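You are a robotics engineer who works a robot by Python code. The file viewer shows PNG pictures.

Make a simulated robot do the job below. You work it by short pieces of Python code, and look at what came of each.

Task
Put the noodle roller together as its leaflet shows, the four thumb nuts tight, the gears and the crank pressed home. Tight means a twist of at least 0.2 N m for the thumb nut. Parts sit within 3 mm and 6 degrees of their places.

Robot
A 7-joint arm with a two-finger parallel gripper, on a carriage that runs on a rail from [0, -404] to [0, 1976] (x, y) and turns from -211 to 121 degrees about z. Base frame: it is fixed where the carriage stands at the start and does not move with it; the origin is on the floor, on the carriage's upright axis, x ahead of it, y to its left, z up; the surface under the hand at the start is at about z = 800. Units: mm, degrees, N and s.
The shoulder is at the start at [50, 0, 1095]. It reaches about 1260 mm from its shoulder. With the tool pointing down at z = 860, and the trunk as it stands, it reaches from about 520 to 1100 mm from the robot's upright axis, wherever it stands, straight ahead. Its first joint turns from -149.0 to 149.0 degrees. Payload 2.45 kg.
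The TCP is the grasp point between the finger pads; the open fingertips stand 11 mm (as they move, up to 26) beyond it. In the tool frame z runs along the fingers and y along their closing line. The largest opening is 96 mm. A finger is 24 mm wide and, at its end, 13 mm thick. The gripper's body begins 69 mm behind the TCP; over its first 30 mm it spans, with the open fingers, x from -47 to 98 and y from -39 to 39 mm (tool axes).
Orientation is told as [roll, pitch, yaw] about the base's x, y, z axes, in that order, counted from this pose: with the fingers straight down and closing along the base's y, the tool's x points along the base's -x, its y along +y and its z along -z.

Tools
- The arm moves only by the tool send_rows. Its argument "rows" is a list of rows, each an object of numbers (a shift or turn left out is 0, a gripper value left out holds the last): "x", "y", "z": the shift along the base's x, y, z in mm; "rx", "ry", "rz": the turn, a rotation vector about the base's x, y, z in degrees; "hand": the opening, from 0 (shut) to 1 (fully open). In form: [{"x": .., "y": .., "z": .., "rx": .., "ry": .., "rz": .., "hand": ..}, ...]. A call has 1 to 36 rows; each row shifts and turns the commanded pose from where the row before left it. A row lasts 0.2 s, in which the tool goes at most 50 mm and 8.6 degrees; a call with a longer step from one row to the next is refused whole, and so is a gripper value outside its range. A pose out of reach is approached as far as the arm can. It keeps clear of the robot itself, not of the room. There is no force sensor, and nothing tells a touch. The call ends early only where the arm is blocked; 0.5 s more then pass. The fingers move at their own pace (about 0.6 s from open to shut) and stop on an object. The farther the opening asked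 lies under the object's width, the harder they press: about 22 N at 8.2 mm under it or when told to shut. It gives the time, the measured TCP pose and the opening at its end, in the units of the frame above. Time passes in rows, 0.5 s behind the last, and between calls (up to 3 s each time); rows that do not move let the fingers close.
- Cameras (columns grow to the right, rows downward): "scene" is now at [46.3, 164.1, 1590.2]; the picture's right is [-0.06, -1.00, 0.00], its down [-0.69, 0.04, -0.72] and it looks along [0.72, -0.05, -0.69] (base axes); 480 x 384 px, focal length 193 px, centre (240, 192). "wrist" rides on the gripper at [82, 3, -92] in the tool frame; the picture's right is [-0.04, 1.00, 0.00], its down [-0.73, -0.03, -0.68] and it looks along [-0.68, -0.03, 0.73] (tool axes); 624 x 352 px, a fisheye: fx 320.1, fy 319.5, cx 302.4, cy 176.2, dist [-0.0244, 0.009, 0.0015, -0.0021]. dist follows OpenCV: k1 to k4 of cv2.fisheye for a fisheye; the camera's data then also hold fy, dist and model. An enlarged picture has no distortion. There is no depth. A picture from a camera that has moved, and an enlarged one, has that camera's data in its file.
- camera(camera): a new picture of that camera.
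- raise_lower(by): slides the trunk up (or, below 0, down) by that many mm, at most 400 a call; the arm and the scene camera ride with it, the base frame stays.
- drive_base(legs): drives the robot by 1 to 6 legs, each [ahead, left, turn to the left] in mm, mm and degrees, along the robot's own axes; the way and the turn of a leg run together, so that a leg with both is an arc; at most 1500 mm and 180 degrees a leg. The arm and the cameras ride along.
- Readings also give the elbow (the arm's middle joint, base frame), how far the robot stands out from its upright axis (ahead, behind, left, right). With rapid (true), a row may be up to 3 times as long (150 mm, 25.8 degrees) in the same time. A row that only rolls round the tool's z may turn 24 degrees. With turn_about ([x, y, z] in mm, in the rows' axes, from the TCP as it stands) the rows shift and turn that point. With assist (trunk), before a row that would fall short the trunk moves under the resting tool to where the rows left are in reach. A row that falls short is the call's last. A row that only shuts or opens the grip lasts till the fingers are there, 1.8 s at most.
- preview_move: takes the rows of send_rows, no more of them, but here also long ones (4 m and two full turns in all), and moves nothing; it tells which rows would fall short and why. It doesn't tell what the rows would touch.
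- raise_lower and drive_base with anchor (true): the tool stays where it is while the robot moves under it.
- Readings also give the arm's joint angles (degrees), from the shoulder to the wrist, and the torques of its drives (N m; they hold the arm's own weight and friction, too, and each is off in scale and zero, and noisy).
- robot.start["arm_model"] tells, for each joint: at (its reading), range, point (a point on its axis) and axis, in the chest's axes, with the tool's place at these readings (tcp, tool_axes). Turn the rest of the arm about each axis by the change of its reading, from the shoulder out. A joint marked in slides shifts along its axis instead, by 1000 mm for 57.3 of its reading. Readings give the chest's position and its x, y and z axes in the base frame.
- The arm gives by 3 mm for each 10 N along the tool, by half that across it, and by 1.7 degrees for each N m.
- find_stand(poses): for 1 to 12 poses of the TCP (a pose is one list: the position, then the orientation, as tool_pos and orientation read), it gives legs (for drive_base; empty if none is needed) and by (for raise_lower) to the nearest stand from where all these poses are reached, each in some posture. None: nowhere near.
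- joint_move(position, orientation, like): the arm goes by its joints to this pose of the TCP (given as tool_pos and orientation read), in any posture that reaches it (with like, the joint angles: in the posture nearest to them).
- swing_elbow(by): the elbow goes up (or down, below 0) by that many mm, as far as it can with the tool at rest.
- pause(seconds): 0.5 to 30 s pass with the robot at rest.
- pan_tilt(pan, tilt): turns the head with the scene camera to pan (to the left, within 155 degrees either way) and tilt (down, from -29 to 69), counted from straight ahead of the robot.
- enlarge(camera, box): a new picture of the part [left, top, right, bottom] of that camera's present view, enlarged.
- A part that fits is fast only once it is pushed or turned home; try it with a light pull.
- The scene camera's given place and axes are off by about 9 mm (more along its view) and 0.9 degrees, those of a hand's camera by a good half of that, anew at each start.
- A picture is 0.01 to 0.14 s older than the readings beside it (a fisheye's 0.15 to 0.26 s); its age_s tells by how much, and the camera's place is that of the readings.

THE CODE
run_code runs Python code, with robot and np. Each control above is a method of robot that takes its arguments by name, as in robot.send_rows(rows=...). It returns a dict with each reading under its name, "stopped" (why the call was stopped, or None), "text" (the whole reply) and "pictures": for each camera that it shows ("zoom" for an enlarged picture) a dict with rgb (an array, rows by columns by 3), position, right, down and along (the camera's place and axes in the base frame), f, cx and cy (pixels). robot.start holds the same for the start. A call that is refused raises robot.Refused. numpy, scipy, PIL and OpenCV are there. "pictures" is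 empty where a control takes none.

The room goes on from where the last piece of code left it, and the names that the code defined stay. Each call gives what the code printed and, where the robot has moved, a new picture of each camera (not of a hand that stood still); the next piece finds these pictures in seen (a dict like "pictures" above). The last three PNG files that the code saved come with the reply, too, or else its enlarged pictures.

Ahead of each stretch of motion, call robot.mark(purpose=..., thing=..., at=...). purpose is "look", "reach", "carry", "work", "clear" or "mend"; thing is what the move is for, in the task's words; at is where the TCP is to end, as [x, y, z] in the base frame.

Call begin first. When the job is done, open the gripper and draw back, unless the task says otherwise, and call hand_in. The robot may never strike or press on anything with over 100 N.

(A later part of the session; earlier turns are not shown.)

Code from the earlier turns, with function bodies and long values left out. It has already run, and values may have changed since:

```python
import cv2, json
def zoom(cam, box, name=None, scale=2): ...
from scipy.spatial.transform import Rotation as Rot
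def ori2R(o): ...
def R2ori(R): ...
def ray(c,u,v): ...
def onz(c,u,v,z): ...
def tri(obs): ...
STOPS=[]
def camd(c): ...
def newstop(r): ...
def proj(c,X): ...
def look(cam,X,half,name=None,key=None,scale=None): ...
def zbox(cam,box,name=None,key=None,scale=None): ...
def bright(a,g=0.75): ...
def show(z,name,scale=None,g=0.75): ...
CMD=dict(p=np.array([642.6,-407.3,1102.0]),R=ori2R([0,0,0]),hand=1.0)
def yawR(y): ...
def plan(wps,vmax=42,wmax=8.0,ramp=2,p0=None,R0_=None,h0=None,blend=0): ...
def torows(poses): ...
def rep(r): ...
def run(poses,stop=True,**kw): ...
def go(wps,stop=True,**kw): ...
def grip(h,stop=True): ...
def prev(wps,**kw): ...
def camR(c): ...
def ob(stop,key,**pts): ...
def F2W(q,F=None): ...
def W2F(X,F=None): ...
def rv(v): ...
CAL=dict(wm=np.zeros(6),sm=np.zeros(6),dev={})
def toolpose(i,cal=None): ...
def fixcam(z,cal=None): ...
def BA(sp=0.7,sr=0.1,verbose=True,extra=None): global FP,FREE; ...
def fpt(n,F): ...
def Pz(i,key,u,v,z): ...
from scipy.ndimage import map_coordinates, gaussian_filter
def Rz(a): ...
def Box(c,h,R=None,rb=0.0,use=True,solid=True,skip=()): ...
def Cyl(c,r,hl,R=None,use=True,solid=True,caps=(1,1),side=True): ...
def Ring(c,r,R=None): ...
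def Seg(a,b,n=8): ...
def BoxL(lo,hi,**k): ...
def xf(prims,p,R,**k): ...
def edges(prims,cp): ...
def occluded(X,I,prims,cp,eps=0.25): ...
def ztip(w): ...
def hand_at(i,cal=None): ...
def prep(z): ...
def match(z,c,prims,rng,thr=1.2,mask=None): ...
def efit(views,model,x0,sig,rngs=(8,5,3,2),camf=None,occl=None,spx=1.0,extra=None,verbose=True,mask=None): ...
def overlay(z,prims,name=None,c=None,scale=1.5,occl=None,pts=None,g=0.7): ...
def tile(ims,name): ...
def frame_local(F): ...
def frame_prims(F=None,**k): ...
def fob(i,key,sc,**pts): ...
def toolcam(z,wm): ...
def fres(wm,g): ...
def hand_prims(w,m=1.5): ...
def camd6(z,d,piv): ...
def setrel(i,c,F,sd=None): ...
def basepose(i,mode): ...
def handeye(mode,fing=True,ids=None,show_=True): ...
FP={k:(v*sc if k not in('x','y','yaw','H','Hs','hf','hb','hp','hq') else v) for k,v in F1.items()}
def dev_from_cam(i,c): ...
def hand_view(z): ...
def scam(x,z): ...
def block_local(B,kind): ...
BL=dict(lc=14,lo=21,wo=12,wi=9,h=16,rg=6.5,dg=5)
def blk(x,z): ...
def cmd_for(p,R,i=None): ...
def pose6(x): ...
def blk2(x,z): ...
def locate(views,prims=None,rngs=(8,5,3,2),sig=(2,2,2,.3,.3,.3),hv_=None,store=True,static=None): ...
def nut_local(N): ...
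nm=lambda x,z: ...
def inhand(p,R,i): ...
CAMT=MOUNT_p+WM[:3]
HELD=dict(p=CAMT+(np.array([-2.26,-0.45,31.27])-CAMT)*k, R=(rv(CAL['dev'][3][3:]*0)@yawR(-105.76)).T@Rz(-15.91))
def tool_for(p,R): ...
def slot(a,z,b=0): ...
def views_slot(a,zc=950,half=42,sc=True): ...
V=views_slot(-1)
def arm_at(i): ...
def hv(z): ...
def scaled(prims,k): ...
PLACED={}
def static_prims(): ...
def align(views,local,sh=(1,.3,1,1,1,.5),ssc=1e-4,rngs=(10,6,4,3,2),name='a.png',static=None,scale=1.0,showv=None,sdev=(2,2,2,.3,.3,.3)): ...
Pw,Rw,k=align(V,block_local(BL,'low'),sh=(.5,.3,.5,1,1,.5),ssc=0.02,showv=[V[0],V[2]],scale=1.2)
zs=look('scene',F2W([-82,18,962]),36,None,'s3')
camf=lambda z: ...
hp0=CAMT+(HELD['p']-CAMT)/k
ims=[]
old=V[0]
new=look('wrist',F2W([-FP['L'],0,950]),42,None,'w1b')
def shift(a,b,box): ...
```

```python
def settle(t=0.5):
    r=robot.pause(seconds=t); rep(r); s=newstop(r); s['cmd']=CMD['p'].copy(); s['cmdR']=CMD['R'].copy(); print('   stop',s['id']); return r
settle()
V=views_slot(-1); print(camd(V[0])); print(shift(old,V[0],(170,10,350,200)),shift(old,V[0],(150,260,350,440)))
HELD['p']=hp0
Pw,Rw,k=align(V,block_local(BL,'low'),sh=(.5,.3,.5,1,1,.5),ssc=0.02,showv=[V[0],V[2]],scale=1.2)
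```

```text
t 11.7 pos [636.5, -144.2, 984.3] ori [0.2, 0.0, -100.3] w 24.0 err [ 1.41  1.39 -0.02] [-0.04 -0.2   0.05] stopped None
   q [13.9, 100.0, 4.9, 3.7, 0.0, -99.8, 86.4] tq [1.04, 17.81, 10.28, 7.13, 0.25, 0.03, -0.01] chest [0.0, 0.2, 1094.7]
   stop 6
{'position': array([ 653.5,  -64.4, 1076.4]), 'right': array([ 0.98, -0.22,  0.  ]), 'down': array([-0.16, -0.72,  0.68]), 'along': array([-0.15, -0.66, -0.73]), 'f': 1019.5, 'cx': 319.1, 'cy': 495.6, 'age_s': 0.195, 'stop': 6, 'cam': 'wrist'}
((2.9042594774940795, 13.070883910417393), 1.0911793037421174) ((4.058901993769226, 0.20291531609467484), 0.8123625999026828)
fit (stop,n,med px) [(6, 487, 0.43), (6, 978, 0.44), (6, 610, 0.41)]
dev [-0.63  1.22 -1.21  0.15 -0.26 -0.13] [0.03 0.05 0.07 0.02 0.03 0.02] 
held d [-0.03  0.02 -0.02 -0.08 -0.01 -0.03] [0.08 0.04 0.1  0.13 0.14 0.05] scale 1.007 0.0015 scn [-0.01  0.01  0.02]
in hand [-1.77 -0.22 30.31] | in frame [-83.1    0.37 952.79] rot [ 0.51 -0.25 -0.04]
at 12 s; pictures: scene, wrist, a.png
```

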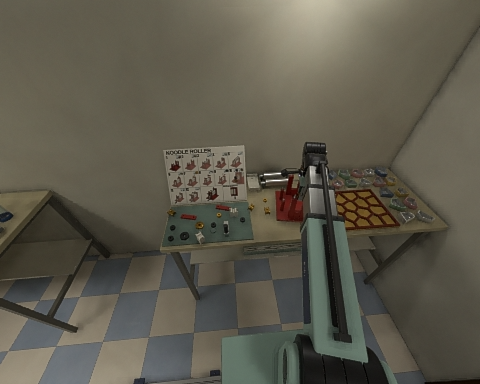

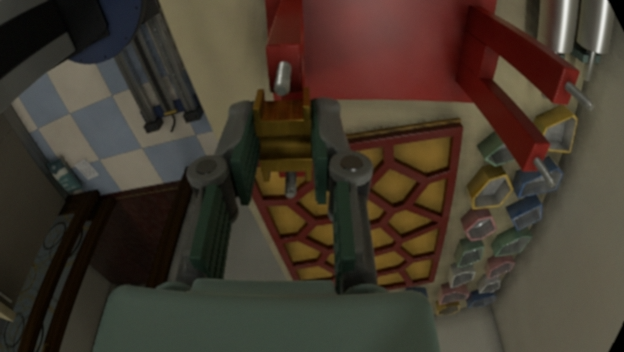

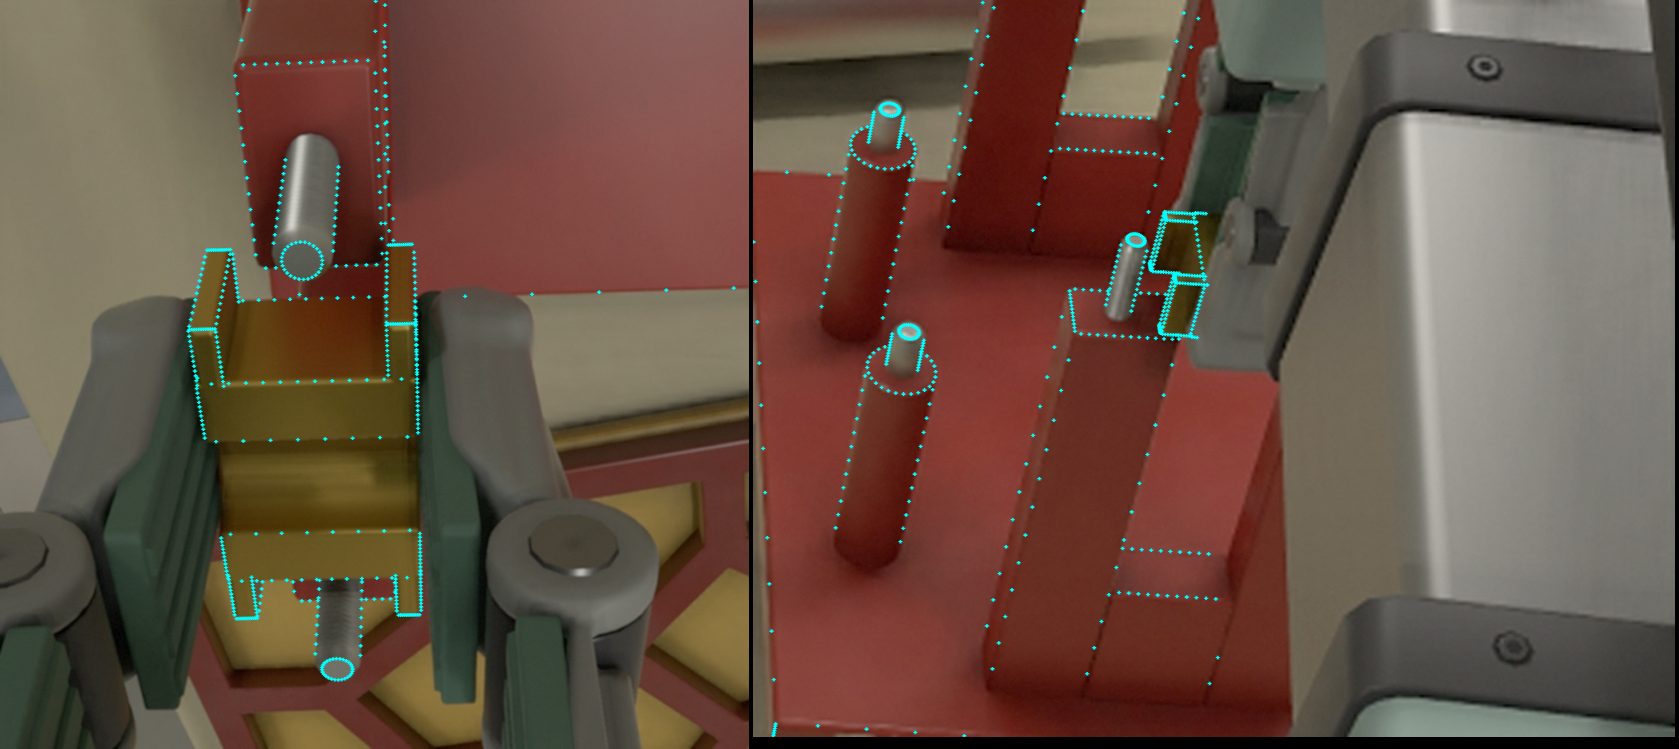

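```python
for q in('lc','lo','wo','wi','h','rg'): BL[q]*=k
def go(wps,stop=True,rest=2,**kw):
    P=plan(wps,**kw)
    if stop: P=P+[P[-1]]*rest
    return run(P,stop=stop)
def grip(h,stop=True):
    r=robot.send_rows(rows=[dict(hand=float(h))]+([dict(x=0)] if stop else [])); CMD['hand']=h; rep(r)
    if stop:
        s=newstop(r); s['cmd']=CMD['p'].copy(); s['cmdR']=CMD['R'].copy(); print('   stop',s['id'])
        if s['id']-1 in CAL['dev'] and np.allclose(STOPS[-2]['cmd'],s['cmd']): CAL['dev'][s['id']]=CAL['dev'][s['id']-1].copy()
    return r
def place_cmd(p,R,i=None): return cmd_for(*tool_for(p,R),i)
p1,R1=place_cmd(*slot(-1,950.5)); p2,R2=place_cmd(*slot(-1,937)); print(p1-CMD['p'],R2ori(R1))
go([(p1,R1,None,3),(p2,R2,None,6)])
CAL['dev'][7]=CAL['dev'][6].copy()
V=views_slot(-1,945); Pw,Rw,k=align(V,block_local(BL,'low'),sh=(.5,.3,.5,1,1,.5),showv=[V[0],V[2]],scale=1.0)
```

```text
[ 0.76 -0.24 -2.31] [  -0.25   -0.51 -100.31]
t 13.4 pos [635.8, -146.1, 968.7] ori [-0.2, -0.5, -100.4] w 24.0 err [-0.06 -0.26  0.19] [ 0.   -0.05 -0.09] stopped None
   q [13.8, 98.5, 4.9, 3.7, -0.5, -98.7, 86.4] tq [1.1, 17.33, 7.41, 5.16, 0.01, 0.09, -0.07] chest [0.0, 0.2, 1094.7]
   stop 7 cam in tool [ 82.6    2.06 -92.23] [-0.6794, -0.026, 0.7333]
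fit (stop,n,med px) [(7, 525, 0.48), (7, 1011, 0.45), (7, 534, 0.41)]
dev [-1.07  0.55 -0.96  0.13 -0.08 -0.19] [0.02 0.04 0.06 0.02 0.03 0.02] 
held d [-0.2  -0.14  0.28  0.42 -0.16 -0.13] [0.07 0.04 0.08 0.16 0.15 0.06] scale 1.0 0.0001 scn [-0.03  0.02  0.02]
in hand [-1.97 -0.36 30.58] | in frame [-82.97  -0.97 936.98] rot [-0.21  0.6   0.07]
at 13 s; pictures: scene, wrist, a.png
```

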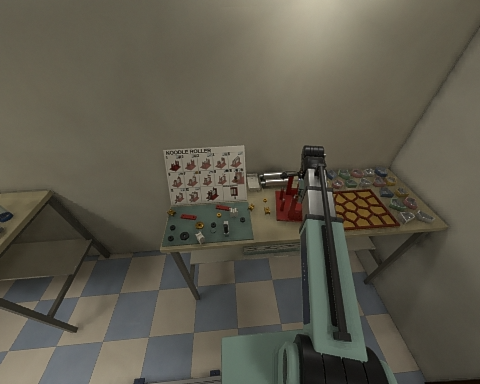

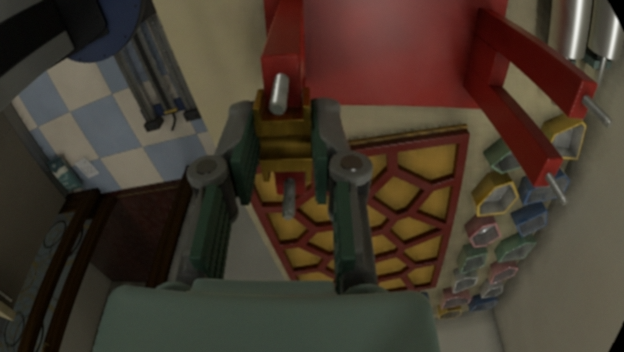

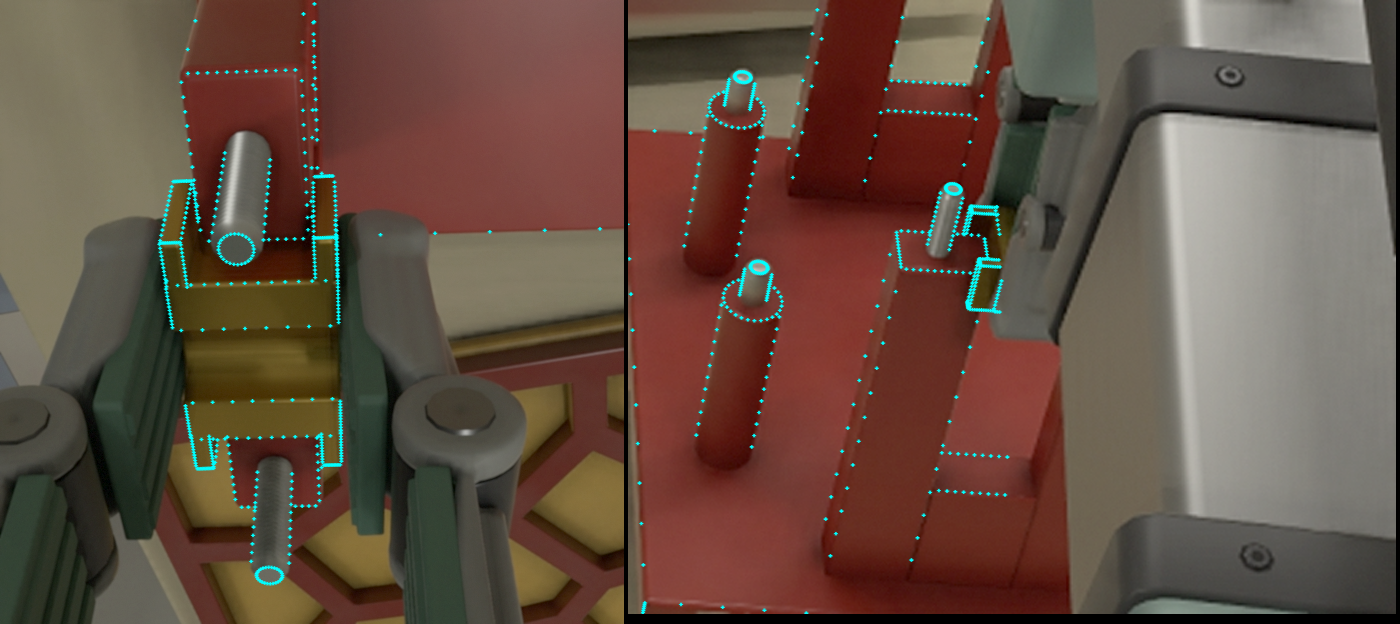

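```python
p2,R2=place_cmd(*slot(-1,872.5)); p2[:2]=CMD['p'][:2]+0.7*(p2[:2]-CMD['p'][:2]); print(p2)
go([(p2,CMD['R'],None,16)])
CAL['dev'][8]=CAL['dev'][7].copy()
X=F2W([-FP['L'],0,880]); V=[look('wrist',X,45,None,'w1'),look('wrist',F2W([30,20,860]),130,None,'w2'),look('scene',X+[0,0,50],90,None,'s1')]
Pw,Rw,k=align(V,block_local(BL,'low'),sh=(.5,.3,.5,1,1,.5),showv=[V[0],V[2]],scale=1.0)
```

```text
[ 636.12 -145.28  904.04]
t 15.4 pos [636.5, -144.6, 903.9] ori [-0.3, -0.5, -100.4] w 24.0 err [ 0.38  0.68 -0.14] [ 0.02  0.05 -0.09] stopped None
   q [13.7, 92.4, 4.8, 3.6, -0.5, -92.7, 86.6] tq [0.8, 17.75, 4.65, 2.91, 0.17, 0.09, -0.02] chest [-0.1, 0.2, 1094.7]
   stop 8 cam in tool [ 81.93   2.73 -92.93] [-0.6785, -0.0265, 0.7342]
fit (stop,n,med px) [(8, 239, 0.53), (8, 741, 0.48), (8, 311, 0.5)]
dev [-0.15  0.85 -1.04  0.05 -0.05 -0.25] [0.02 0.06 0.07 0.04 0.03 0.03] 
held d [-0.2  -0.2   0.15  0.69 -0.24  0.27] [0.11 0.07 0.14 0.26 0.29 0.09] scale 1.0 0.0001 scn [-0.01  0.01 -0.01]
in hand [-2.17 -0.56 30.73] | in frame [-82.18  -0.15 872.29] rot [-0.53  1.29 -0.27]
at 15 s; pictures: scene, wrist, a.png
```

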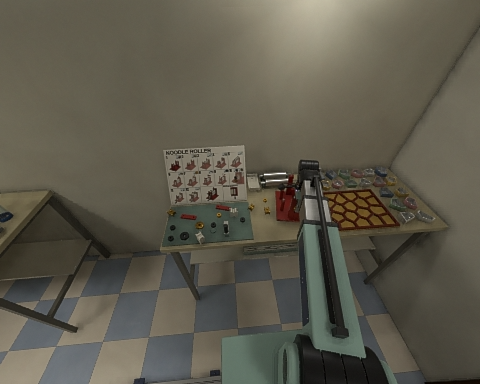

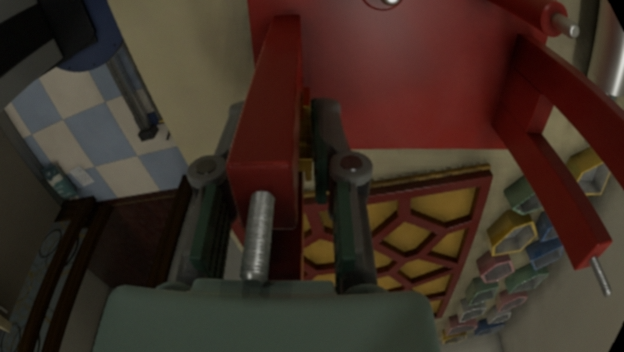

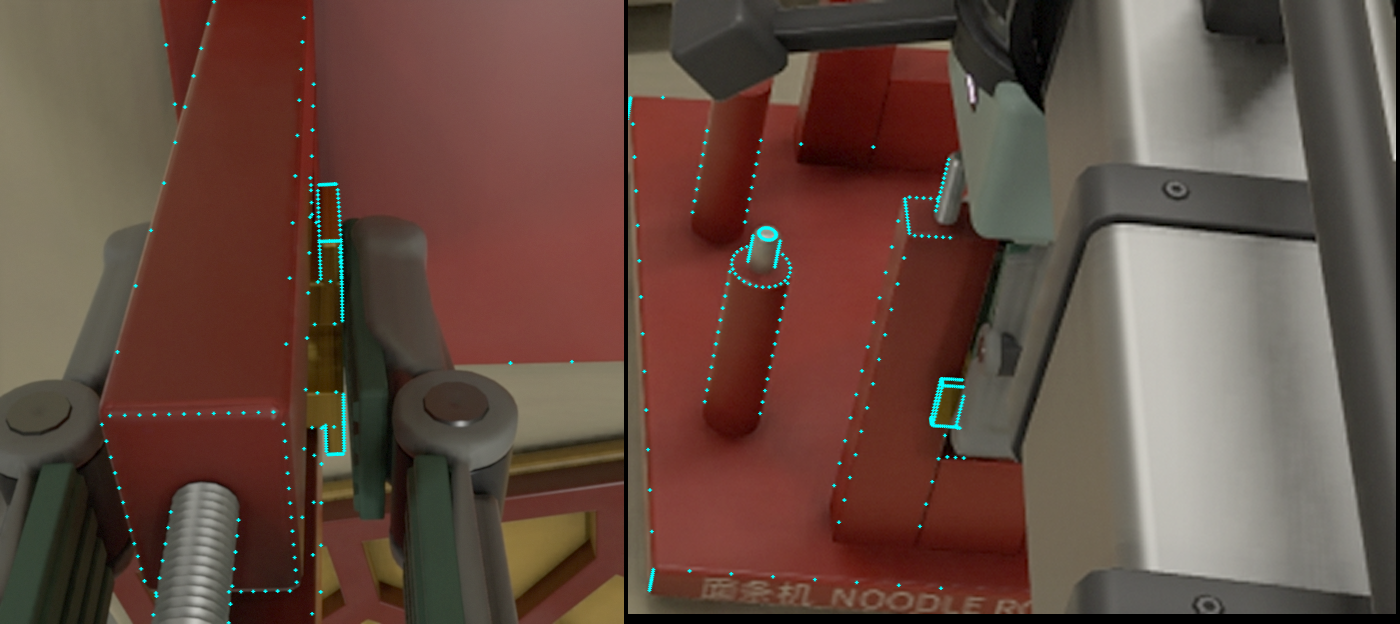

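```python
robot.mark(purpose='clear',thing='lower bearing block 1',at=[636,-145,1010])
grip(0.36)
X=F2W([-FP['L'],0,865]); V=[look('wrist',X,40,None,'w1'),look('scene',X,60,None,'s1')]
B=xf(block_local(BL,'low'),*slot(-1,FP['hf']))
tile([overlay(z,frame_prims()+B,occl=hv(z),scale=1 if z['cam']=='wrist' else 1.6) for z in V],'a.png')
# second block from the stored views
vs=[STOPS[0]['pics']['s_m2'],STOPS[3]['pics']['low2'],STOPS[1]['pics']['frame']]
c=[fixcam(z) for z in vs]
for a,b,d in [((752,118),(329,344),None),((807,152),(237,409),None),((738,238),(98,368),None),((682,210),(186,299),None)]: print(tri([(c[0],a[0]/2,a[1]/2),(c[1],b[0],b[1])]))
m=lambda x,z: xf(block_local(BL,'low'),*pose6(x))
x,sd=efit(vs,m,[721,69,801.5,0,0,52],[3,3,2,5,5,5],rngs=(14,10,6,4,3),occl=hv); print(x,sd); XL=x
tile([overlay(z,m(x,z),scale=1,occl=hv(z)) for z in vs],'b.png')
```

```text
t 16.3 pos [636.6, -144.7, 903.7] ori [-0.1, -0.5, -100.4] w 34.9 err [ 0.48  0.58 -0.34] [-0.01 -0.15 -0.09] stopped None
   q [13.7, 92.4, 4.8, 3.6, -0.5, -92.6, 86.6] tq [1.54, 15.94, 2.97, 2.36, 0.04, -0.03, -0.04] chest [-0.1, 0.2, 1094.7]
   stop 9
(array([747.89,  62.39, 815.28]), [0.61, 0.61])
(array([737.39,  44.71, 807.48]), [0.46, 0.46])
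(array([696.4 ,  72.58, 817.08]), [2.99, 2.99])
(array([706.1 ,  89.55, 824.29]), [4.68, 4.68])
fit (stop,n,med px) [(0, 413, 0.47), (3, 396, 0.43), (1, 366, 0.42)]
[725.34  71.31 799.52  18.81  -5.04  54.87] [0.04 0.04 0.05 0.12 0.12 0.06]
at 16 s; pictures: scene, wrist, a.png, b.png
```

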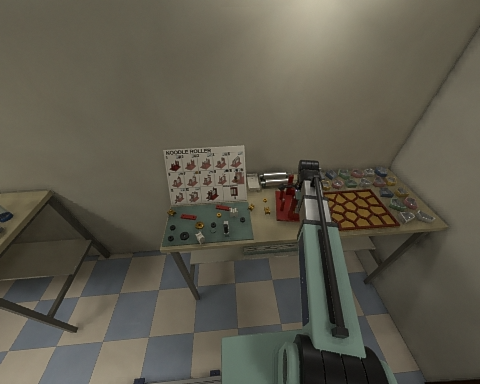

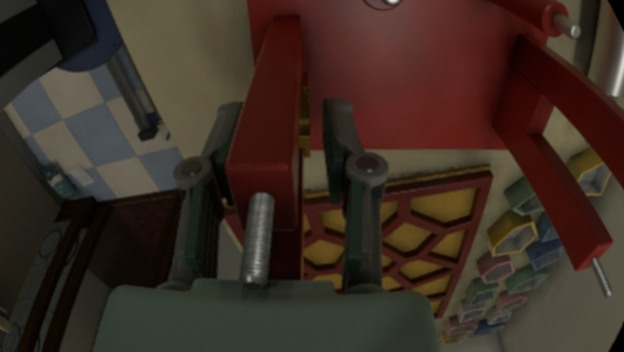

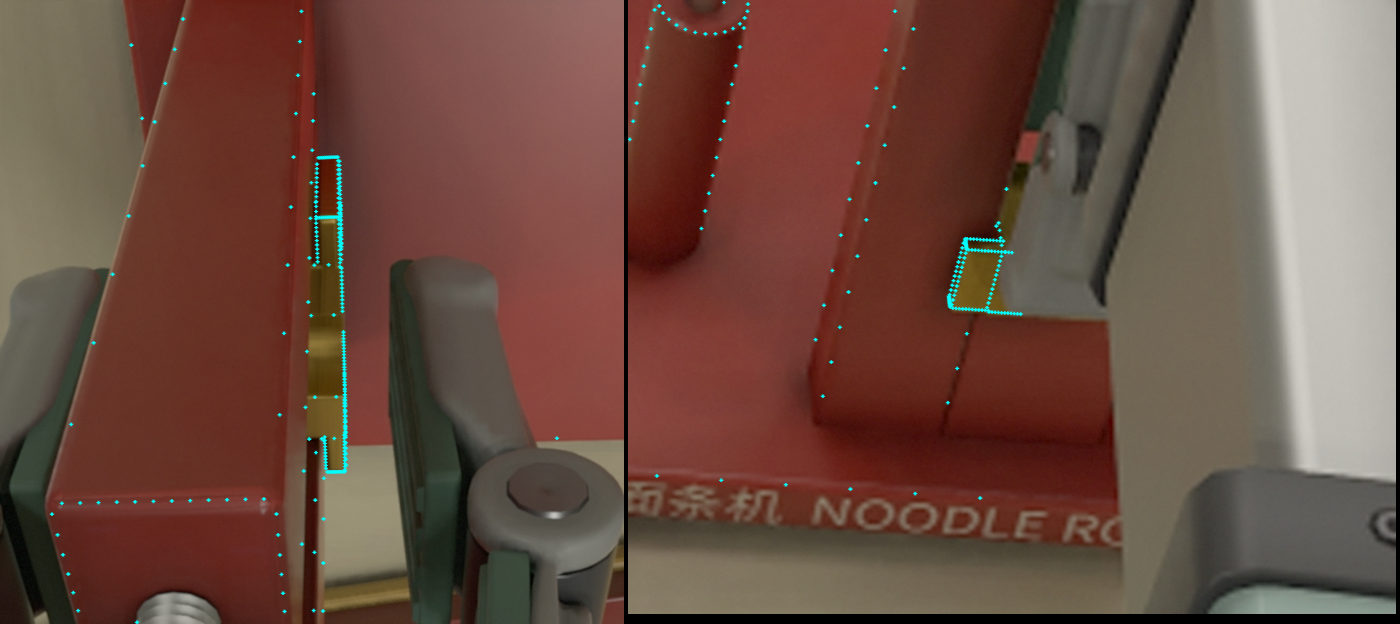

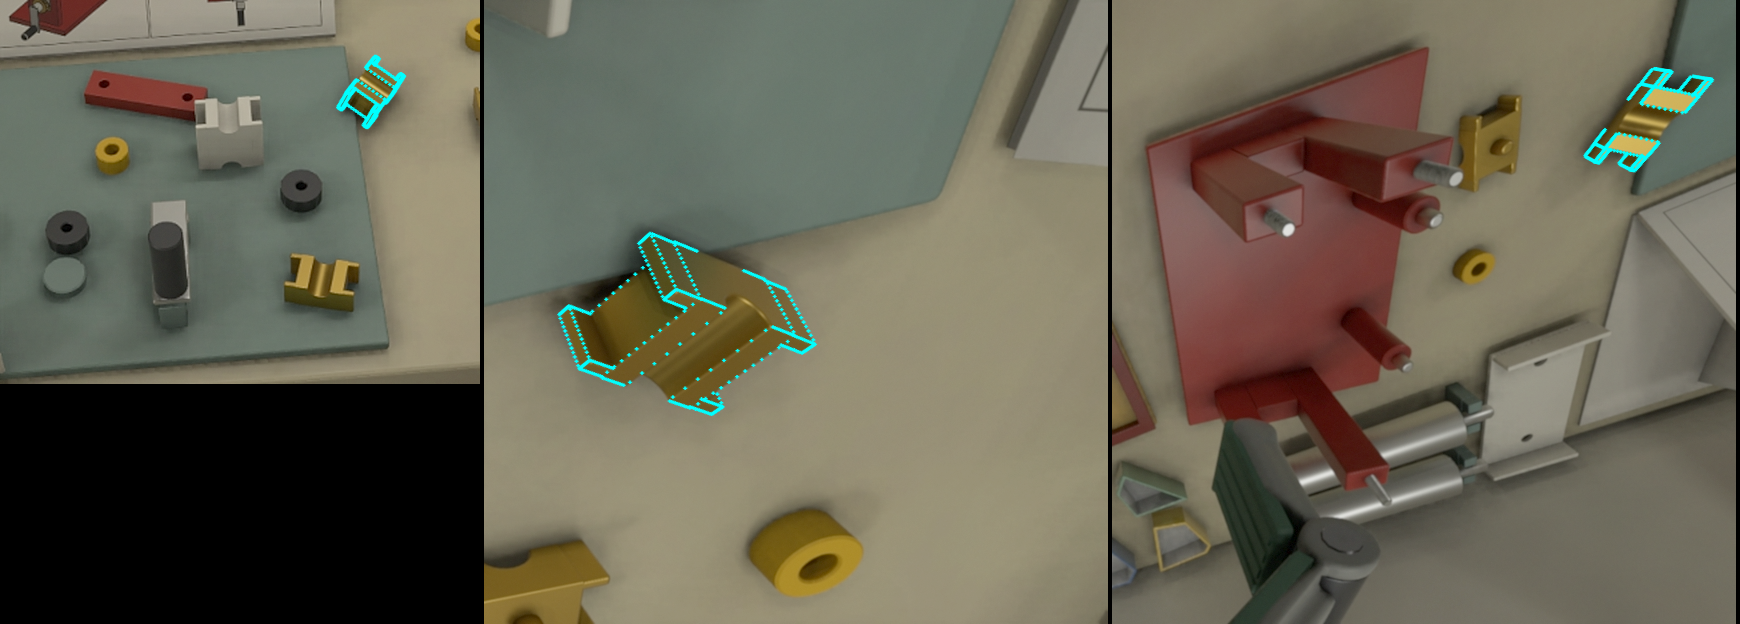

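```python
PLACED['lowN']=B
RB2T=yawR(-90).T   # block axes in the tool for a grip across its flat faces
def blk_grasp(p,R,h,depth,flip=False):
    Rt=R@(yawR(90) if flip else yawR(-90)); return p+R@np.array([0,0,h-depth+25.5]),Rt
pg,Rg=blk_grasp(*pose6(XL),BL['h'],9); print(pg,R2ori(Rg))
pre=pg-Rg[:,2]*50
P0=CMD['p'].copy()
go([(P0+[0,0,100],CMD['R'],None,35)],stop=False) if False else None
robot.mark(purpose='reach',thing='lower bearing block 2',at=[float(v) for v in pg])
W=[(P0+[0,0,102],CMD['R'],None,35),(P0+[15,50,110],yawR(-90),0.40),(pre+[-12,-25,60],Rot.from_rotvec(0.75*Rot.from_matrix(Rg@yawR(-90).T).as_rotvec()).as_matrix()@yawR(-90)),(pre,Rg)]
prev(W); go(W)
v1=look('wrist',XL[:3]+[0,0,9],38,None,'blk'); v2=look('wrist',F2W([20,30,870]),130,None,'w2'); v3=look('scene',XL[:3]+[0,0,30],70,None,'s1')
CAL['dev'][10]=np.zeros(6)
tile([overlay(z,m(XL,z)+frame_prims(),scale=1 if z['cam']=='wrist' else 1.3,occl=hv(z)) for z in (v1,v2,v3)],'a.png')
```

```text
[722.41  60.37 831.55] [ 18.36   6.59 -34.07]
14 every row is in reach
t 19.9 pos [718.9, 44.1, 878.9] ori [18.6, 6.7, -34.2] w 39.0 err [ 0.81 -0.17  0.21] [ 0.26 -0.04 -0.16] stopped None
   q [2.3, 88.9, 6.0, 4.9, 19.2, -84.7, 31.9] tq [1.8, 18.25, 0.98, -0.44, 0.6, 0.17, 0.04] chest [-0.1, 0.2, 1094.7]
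   stop 10 cam in tool [ 82.4    4.27 -91.29] [-0.6788, -0.0259, 0.7338]
at 20 s; pictures: scene, wrist, a.png
```

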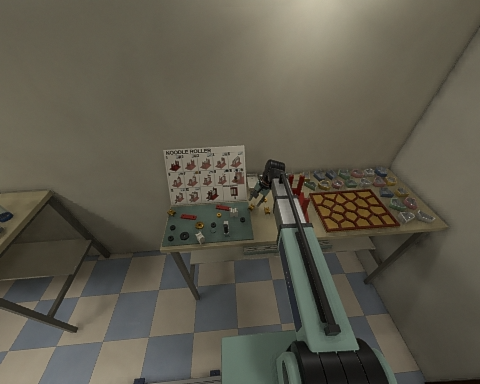

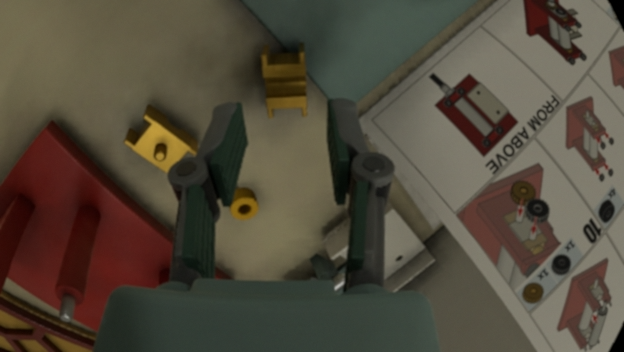

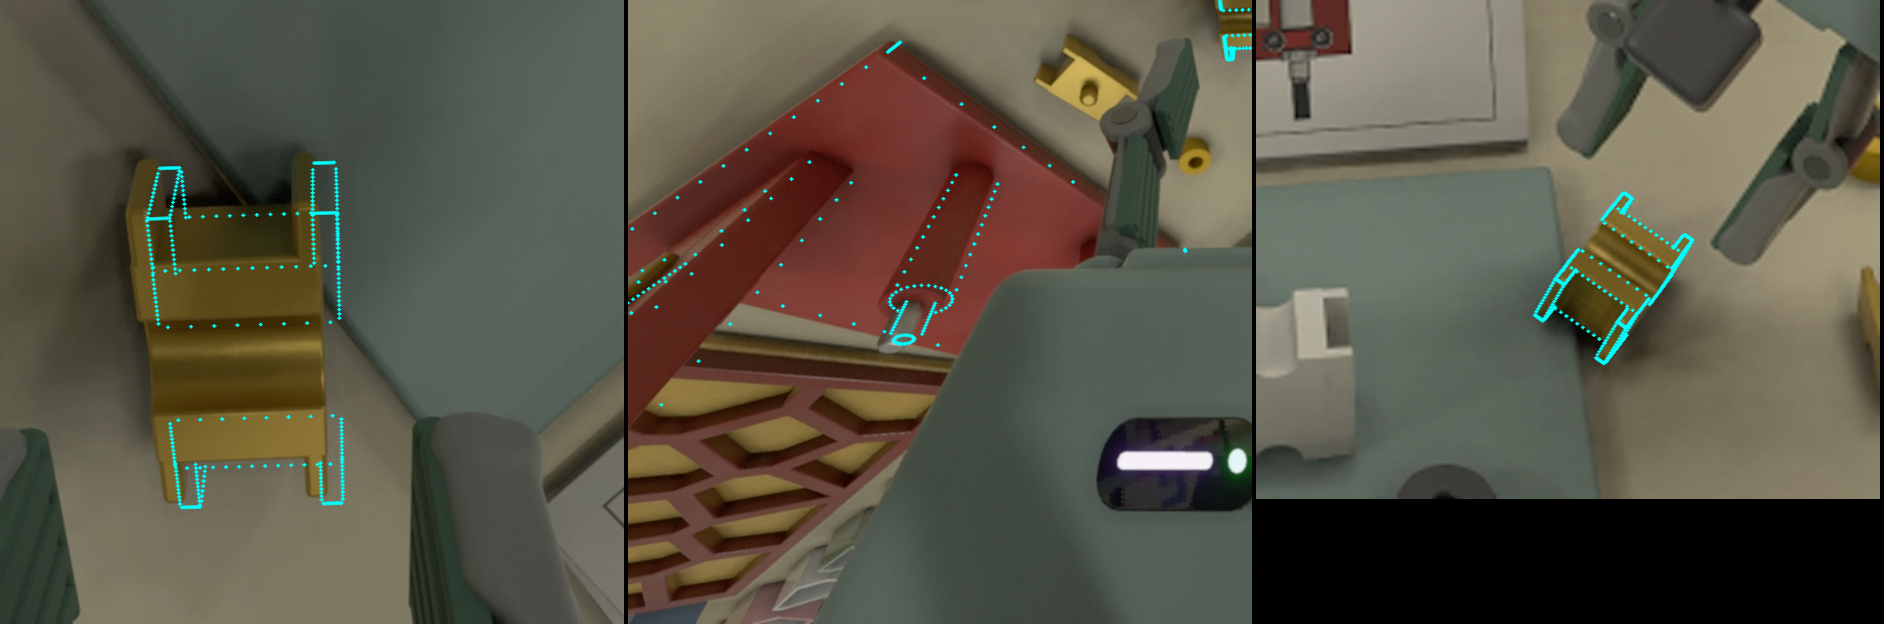

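```python
def coarse(z,prims,R=40,occl=None):
    """2-D shift (px) that lays the model's edges on the picture's"""
    c=fixcam(z); P=prims+(hv(z) if occl is None else occl); X,T,V,I=edges(P,c['position']); H,W=z['rgb'].shape[:2]
    ok=(V>0)&~occluded(X,I,P,c['position']); u=proj(c,X[ok]); t=proj(c,X[ok]+0.2*T[ok])-u; t/=np.linalg.norm(t,axis=1)[:,None]+1e-9; n=np.c_[-t[:,1],t[:,0]]
    G=[gaussian_filter(g,1.2) for g in prep(z)]; gy=np.stack([np.gradient(g,axis=0) for g in G],-1); gx=np.stack([np.gradient(g,axis=1) for g in G],-1)
    best=(-1,0,0); w=V[ok]
    for dy in range(-R,R+1,2):
        for dx in range(-R,R+1,2):
            a=np.clip((u[:,0]+dx).astype(int),0,W-1); b=np.clip((u[:,1]+dy).astype(int),0,H-1)
            s=(w*np.sqrt(np.linalg.norm(gx[b,a]*n[:,:1]+gy[b,a]*n[:,1:],axis=1))).sum()
            if s>best[0]: best=(s,dx,dy)
    Xm=X[ok].mean(0); d=(Xm-c['position'])@c['along']
    return (best[1]*c['right']+best[2]*c['down'])*d/c['f'],best[1:]
def fitpart(views,local,x0,sig=(3,3,3,1,1,4),R=40,rngs=(8,5,3,2),name='a.png',onplane=False,occl=None,scale=1.0):
    x0=np.array(x0,float); oc=occl or hv
    if R:
        d,px=coarse(views[0],xf(local,*pose6(x0)),R,oc(views[0]))
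        if onplane:
            r=x0[:3]-fixcam(views[0])['position']; d=d-r*d[2]/r[2]
        x0[:3]+=d
    m=lambda x,z: xf(local,*pose6(x))
    x,sd=efit(views,m,x0,sig,rngs=rngs,occl=oc); print('part',x,'+-',sd)
    if name: tile([overlay(z,m(x,z),scale=scale*(1 if z['cam']=='wrist' else 1.3),occl=oc(z)) for z in views],name)
    return x
XL3=fitpart([v1],block_local(BL,'low'),XL,sig=(3,3,3,2,2,2))
XLs=fitpart([v3,STOPS[0]['pics']['s_m2']],block_local(BL,'low'),XL,sig=(.5,.5,.5,2,2,2),R=0,name=None)
d=locate([v2],rngs=(16,10,6,4,2),store=False,hv_=hv)
```

```text
fit (stop,n,med px) [(10, 392, 0.66)]
part [722.55  70.12 799.95  19.25  -4.57  55.52] +- [0.07 0.03 0.14 0.14 0.17 0.05]
fit (stop,n,med px) [(10, 394, 0.46), (0, 414, 0.31)]
part [725.57  71.18 799.35  19.73  -5.    55.22] +- [0.33 0.08 0.37 0.24 0.27 0.12]
fit (stop,n,med px) [(10, 155, 0.4)]
dev 10 [ 2.48  0.79 -3.09 -0.08 -0.08 -0.11] +- [0.45 0.5  0.31 0.08 0.1  0.17] read [ 0.81 -0.17  0.21]
at 20 s; pictures: a.png
```

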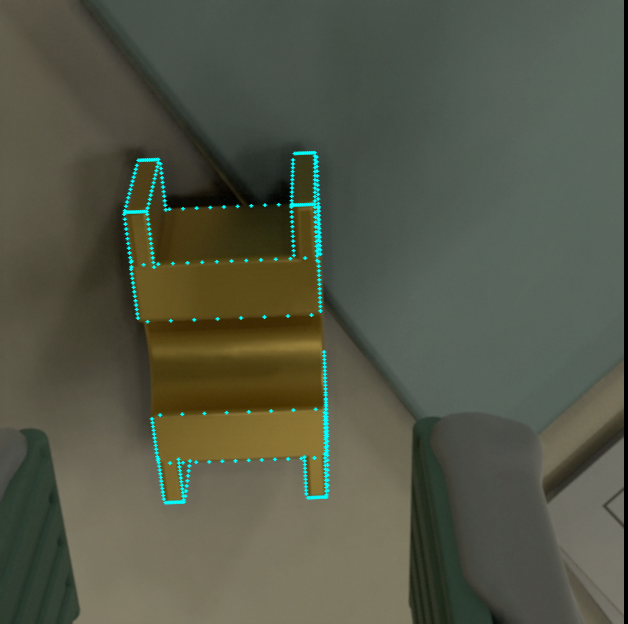

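```python
pb,Rb=pose6(XL3)
cs=np.array([[a*BL['wo'],b*BL['lo'],0] for a in(-1,1) for b in(-1,1)])@Rb.T+pb; print('corners z',cs[:,2])
pg,Rg=blk_grasp(pb,Rb,BL['h'],10)
tips=np.array([[a*12,b*y,ztip(w)] for w in(33,24) for a in(-1,1) for b in(-1,1) for y in(w/2+12,)])@Rg.T+pg; print('tips z',tips[:,2])
assert tips[:,2].min()>cs[:,2].min()+2
go([(pg-Rg[:,2]*22,Rg,33/96,20),(pg,Rg,None,14)],stop=False)
grip(0.14)
CAL['dev'][11]=np.zeros(6)
def held_fit(local,p,R,sh=(2,1,2,3,3,3),half=38,zc=9,Rc=30,name='a.png',extra_occl=[]):
    """pose of the gripped part in the hand, from the hand camera; p,R: first guess in the tool's axes"""
    i=len(STOPS)-1; CAL['dev'].setdefault(i,np.zeros(6)); pt,Rt=toolpose(i)
    z=look('wrist',pt+Rt@(p+R@np.array([0,0,zc])),half,None,'held'); p=np.array(p,float)
    if Rc: d,_=coarse(z,xf(local,pt+Rt@p,Rt@R),Rc); p=p+Rt.T@d
    m=lambda x,z: xf(local,pt+Rt@(p+x[:3]),Rt@rv(x[3:])@R)
    x,sd=efit([z],m,np.zeros(6),sh,rngs=(10,6,4,3,2),occl=lambda z:hv(z)+extra_occl)
    HELD['p'],HELD['R']=p+x[:3],rv(x[3:])@R; print('in hand',HELD['p'],'turn',x[3:],'+-',sd)
    if name: overlay(z,m(x,z),name,occl=hv(z),scale=1)
held_fit(block_local(BL,'low'),[0,0,32.9],RB2T)
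```

```text
corners z [793.6  798.78 801.11 806.29]
tips z [796.99 814.99 799.92 817.91 797.86 813.02 800.79 815.95]
t 21.2 pos [720.1, 57.1, 834.0] ori [18.3, 7.0, -33.7] w 33.0 err [ 0.12 -2.16  3.02] [-0.21  0.13 -0.33] stopped None
   q [1.1, 85.0, 6.1, 5.1, 19.3, -81.1, 31.4] tq [0.04, 14.98, -1.52, -1.51, 0.5, 0.01, 0.04] chest [-0.5, 0.1, 1094.8]
t 22.1 pos [720.4, 58.9, 833.1] ori [18.5, 6.9, -33.3] w 24.1 err [ 0.42 -0.36  2.12] [-0.1  -0.07  0.04] stopped None
   q [1.1, 84.9, 6.1, 5.1, 19.6, -81.0, 30.9] tq [1.72, 15.51, -1.33, -0.89, 0.32, 0.21, -0.16] chest [-0.4, 0.2, 1094.7]
   stop 11
fit (stop,n,med px) [(11, 321, 0.5)]
in hand [-1.68 -0.29 33.04] turn [ 0.65 -0.49 -0.27] +- [0.09 0.04 0.1  0.15 0.17 0.06]
at 22 s; pictures: scene, wrist, a.png
```

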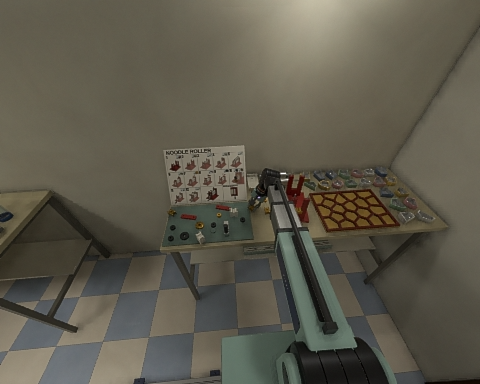

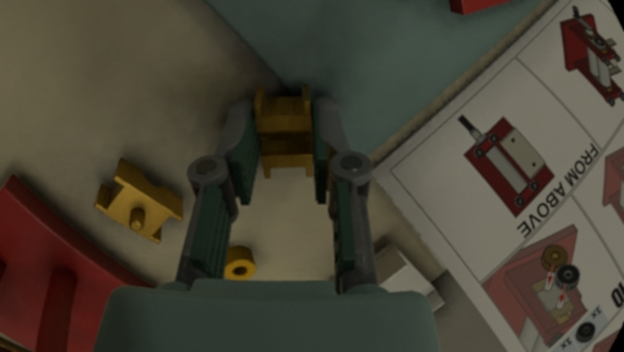

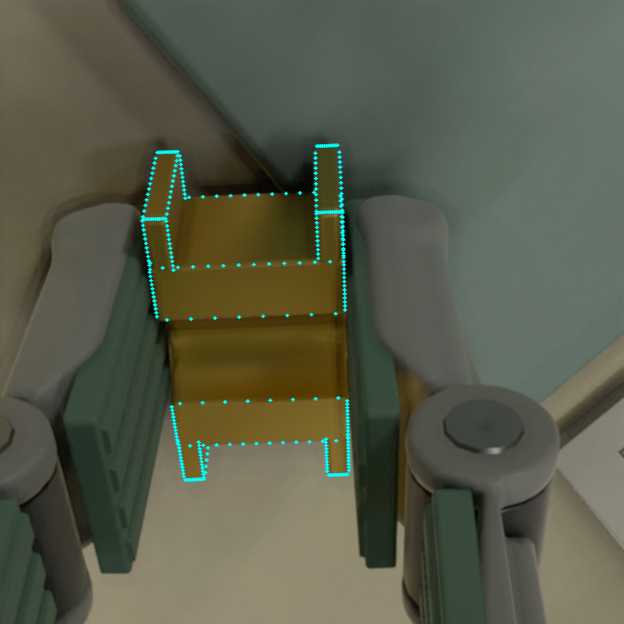

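```python
DEVF=np.array([-0.5,0.9,-1.0,0.1,-0.1,-0.15])
def cmd_d(p,R,d): return np.array(p,float)-d[:3], rv(-d[3:])@R
def mid(Ra,Rb,f): return Rot.from_rotvec(f*Rot.from_matrix(Rb@Ra.T).as_rotvec()).as_matrix()@Ra
p,R=cmd_d(*tool_for(*slot(1,952)),DEVF); print(p,R2ori(R))
robot.mark(purpose='carry',thing='lower bearing block 2',at=[float(v) for v in p-[0,0,80]])
P0,Ra=CMD['p'].copy(),CMD['R'].copy()
go([(P0-Ra[:,2]*45,Ra),([750,-45,975],mid(Ra,R,0.55)),(p+[-8,45,42],mid(Ra,R,0.92)),(p+[0,0,31],R),(p,R,None,16)])
V=views_slot(1); CAL['dev'][len(STOPS)-1]=DEVF.copy()
Pw,Rw,k=align(V,block_local(BL,'low'),sh=(.5,.3,.5,1,1,.5),showv=[V[0],V[2]],rngs=(16,10,6,3,2))
```

```text
[ 797.43 -176.04  986.06] [   0.57    0.38 -100.62]
t 25.6 pos [796.6, -177.5, 986.6] ori [0.6, 0.3, -100.7] w 24.1 err [-0.83 -1.46  0.54] [-0.08 -0.01 -0.08] stopped None
   q [13.4, 98.0, 9.5, 8.5, 0.3, -97.5, 87.4] tq [1.09, 21.7, 6.36, 4.99, 0.1, 0.11, -0.02] chest [-0.1, 0.2, 1094.7]
   stop 12 cam in tool [ 83.     3.58 -90.83] [-0.6796, -0.0267, 0.733]
fit (stop,n,med px) [(12, 523, 0.47), (12, 1261, 0.47), (12, 443, 0.47)]
dev [-0.55 -0.97 -0.23 -0.01  0.16 -0.28] [0.02 0.05 0.07 0.03 0.02 0.02] 
held d [-0.34 -0.11  0.31  0.63 -0.5   0.08] [0.06 0.04 0.08 0.13 0.13 0.06] scale 1.0 0.0001 scn [ 0.03 -0.01 -0.02]
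in hand [-2.01 -0.4  33.35] | in frame [ 82.48  -2.27 952.46] rot [-0.66  0.86 -0.21]
at 26 s; pictures: scene, wrist, a.png
```

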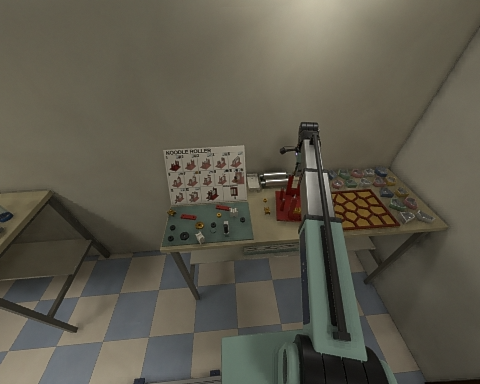

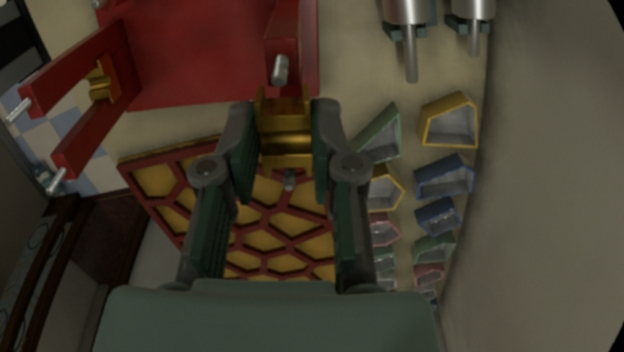

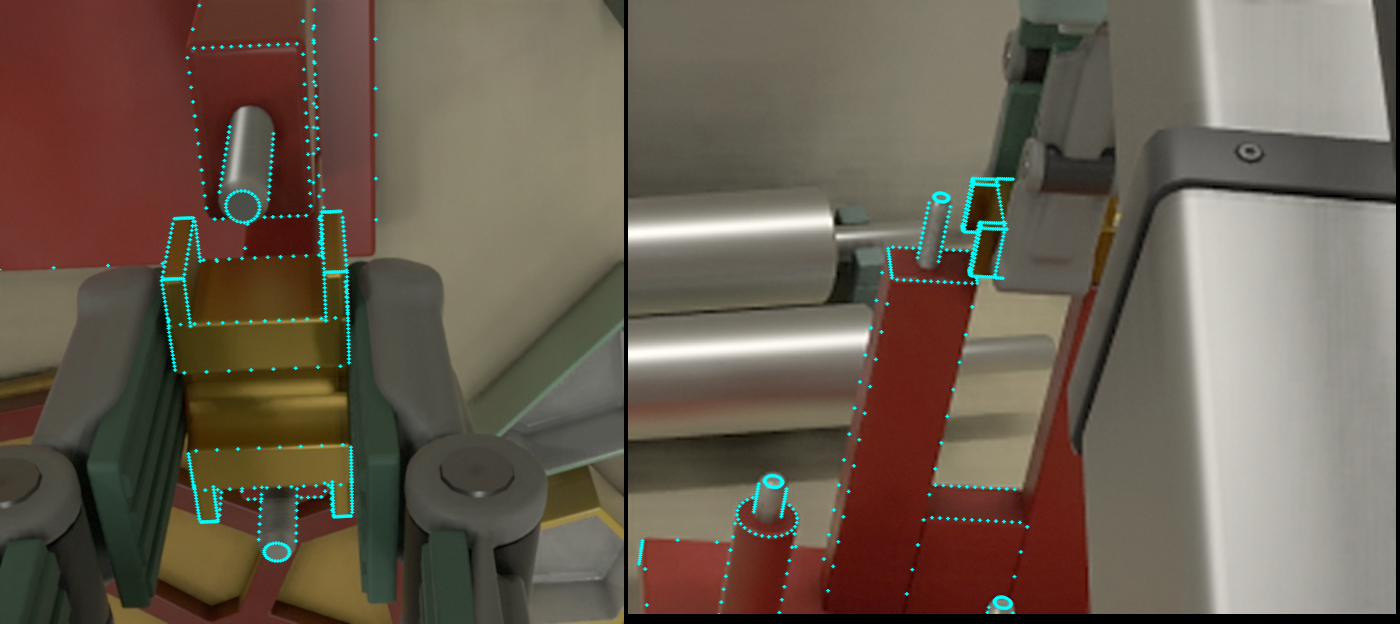

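```python
def shift_to(Pw,target,gain=1.0): return CMD['p']+(np.array(target)-Pw)*gain
def carry_dev():
    i=len(STOPS)-1; j=max(k for k in CAL['dev'] if k<i); CAL['dev'][i]=CAL['dev'][j].copy()
go([(shift_to(Pw,slot(1,949.3)[0]),CMD['R'],None,3)]); carry_dev()
V=views_slot(1); Pw,Rw,k=align(V,block_local(BL,'low'),sh=(.2,.2,.2,.5,.5,.3),name=None,rngs=(8,4,2))
e=W2F(Pw)[:2]-[FP['L'],0]; print(e)
if abs(e).max()<0.7:
    t=slot(1,0)[0]; zb=903.2-HELD['p'][2]
    go([(shift_to(Pw,np.r_[t[:2],947.5]),CMD['R'],None,2),(shift_to(Pw,np.r_[t[:2],940]),CMD['R'],None,5),(shift_to(Pw,np.r_[t[:2],zb]),CMD['R'],None,16)]); carry_dev()
    X=F2W([FP['L'],0,880]); V=[look('wrist',X,45,None,'w1'),look('wrist',F2W([-30,20,860]),130,None,'w2'),look('scene',X+[0,0,50],90,None,'s1')]
    Pw,Rw,k=align(V,block_local(BL,'low'),sh=(.5,.3,.5,1,1,.5),showv=[V[0],V[2]])
```

```text
t 26.7 pos [797.6, -173.9, 982.7] ori [0.6, 0.4, -100.7] w 24.1 err [-0.19 -0.11 -0.2 ] [ 0.02 -0.03 -0.08] stopped None
   q [13.2, 97.8, 9.5, 8.5, 0.3, -97.2, 87.6] tq [0.77, 21.6, 7.76, 5.1, 0.15, 0.02, -0.02] chest [0.0, 0.2, 1094.7]
   stop 13 cam in tool [ 81.75   3.65 -91.5 ] [-0.6798, -0.0263, 0.7328]
fit (stop,n,med px) [(13, 530, 0.51), (13, 1271, 0.46), (13, 435, 0.5)]
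dev [-0.45 -0.92 -0.4  -0.01  0.09 -0.26] [0.02 0.05 0.07 0.03 0.02 0.02] 
held d [ 0.09  0.01 -0.12  0.01  0.03 -0.02] [0.06 0.04 0.07 0.13 0.13 0.07] scale 1.0 0.0001 scn [ 0.04 -0.01 -0.05]
in hand [-1.93 -0.39 33.23] | in frame [ 82.57   0.17 949.26] rot [-0.61  0.8  -0.18]
[0.14 0.17]
t 29.0 pos [797.8, -174.6, 905.4] ori [0.5, 0.3, -100.7] w 24.1 err [ 0.18 -0.67  1.79] [-0.06  0.09 -0.08] stopped None
   q [13.2, 91.9, 9.3, 8.3, 0.2, -91.4, 87.5] tq [-1.19, 20.93, 5.08, 3.96, 0.84, 0.57, 0.01] chest [-0.4, 0.1, 1094.7]
   stop 14 cam in tool [ 81.33   3.22 -90.15] [-0.6786, -0.0258, 0.734]
fit (stop,n,med px) [(14, 261, 0.58), (14, 909, 0.53), (14, 296, 0.6)]
dev [-0.25 -1.08 -0.36 -0.1   0.16 -0.22] [0.04 0.04 0.06 0.03 0.02 0.02] 
held d [-0.15  0.15 -0.16  0.36 -0.37 -0.65] [0.11 0.06 0.14 0.24 0.3  0.09] scale 1.0 0.0001 scn [-0.07  0.03  0.06]
in hand [-2.08 -0.24 33.08] | in frame [ 82.77  -0.34 870.17] rot [-1.09  1.22  0.5 ]
at 29 s; pictures: scene, wrist, a.png
```

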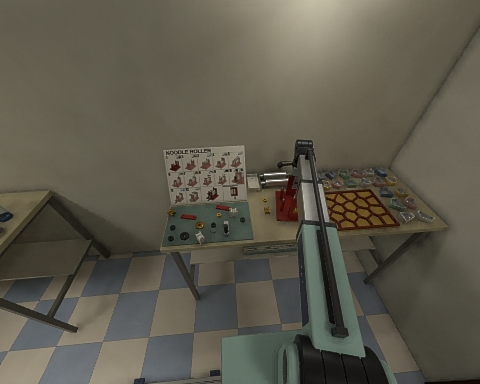

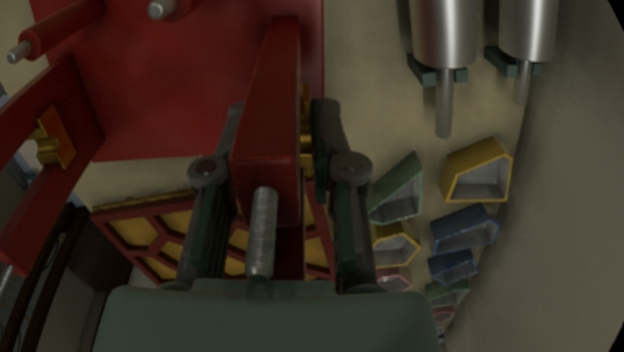

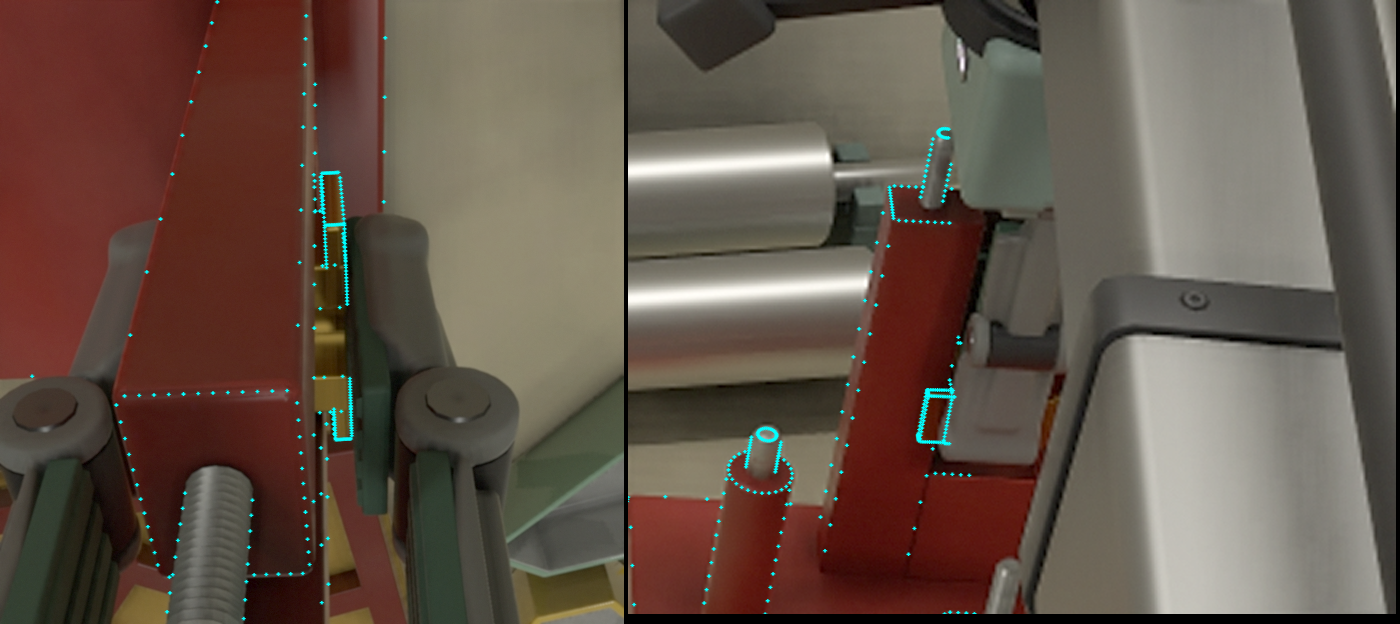

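```python
robot.mark(purpose='clear',thing='lower bearing block 2',at=[798,-175,1010])
grip(0.36)
X=F2W([FP['L'],0,865]); V=[look('wrist',X,40,None,'w1'),look('scene',X,60,None,'s1')]
B=xf(block_local(BL,'low'),*slot(1,FP['hf'])); PLACED['lowF']=B
tile([overlay(z,frame_prims()+B,occl=hv(z),scale=1 if z['cam']=='wrist' else 1.6) for z in V],'a.png')
look('wrist',[930,-205,830],60,'b.png','rollE',1.5); look('wrist',[930,-130,830],130,'c.png','roll',1.5); look('scene',[935,-110,830],150,None,'s_roll');
```

```text
t 30.0 pos [798.8, -174.5, 902.7] ori [0.6, 0.3, -100.7] w 34.7 err [ 1.18 -0.57 -0.91] [-0.08 -0.01 -0.08] stopped None
   q [13.2, 91.9, 9.3, 8.3, 0.2, -91.3, 87.5] tq [1.55, 21.69, 2.74, 1.15, 0.08, -0.06, -0.12] chest [-0.1, 0.2, 1094.7]
   stop 15
at 30 s; pictures: scene, wrist, a.png, b.png, c.png
```

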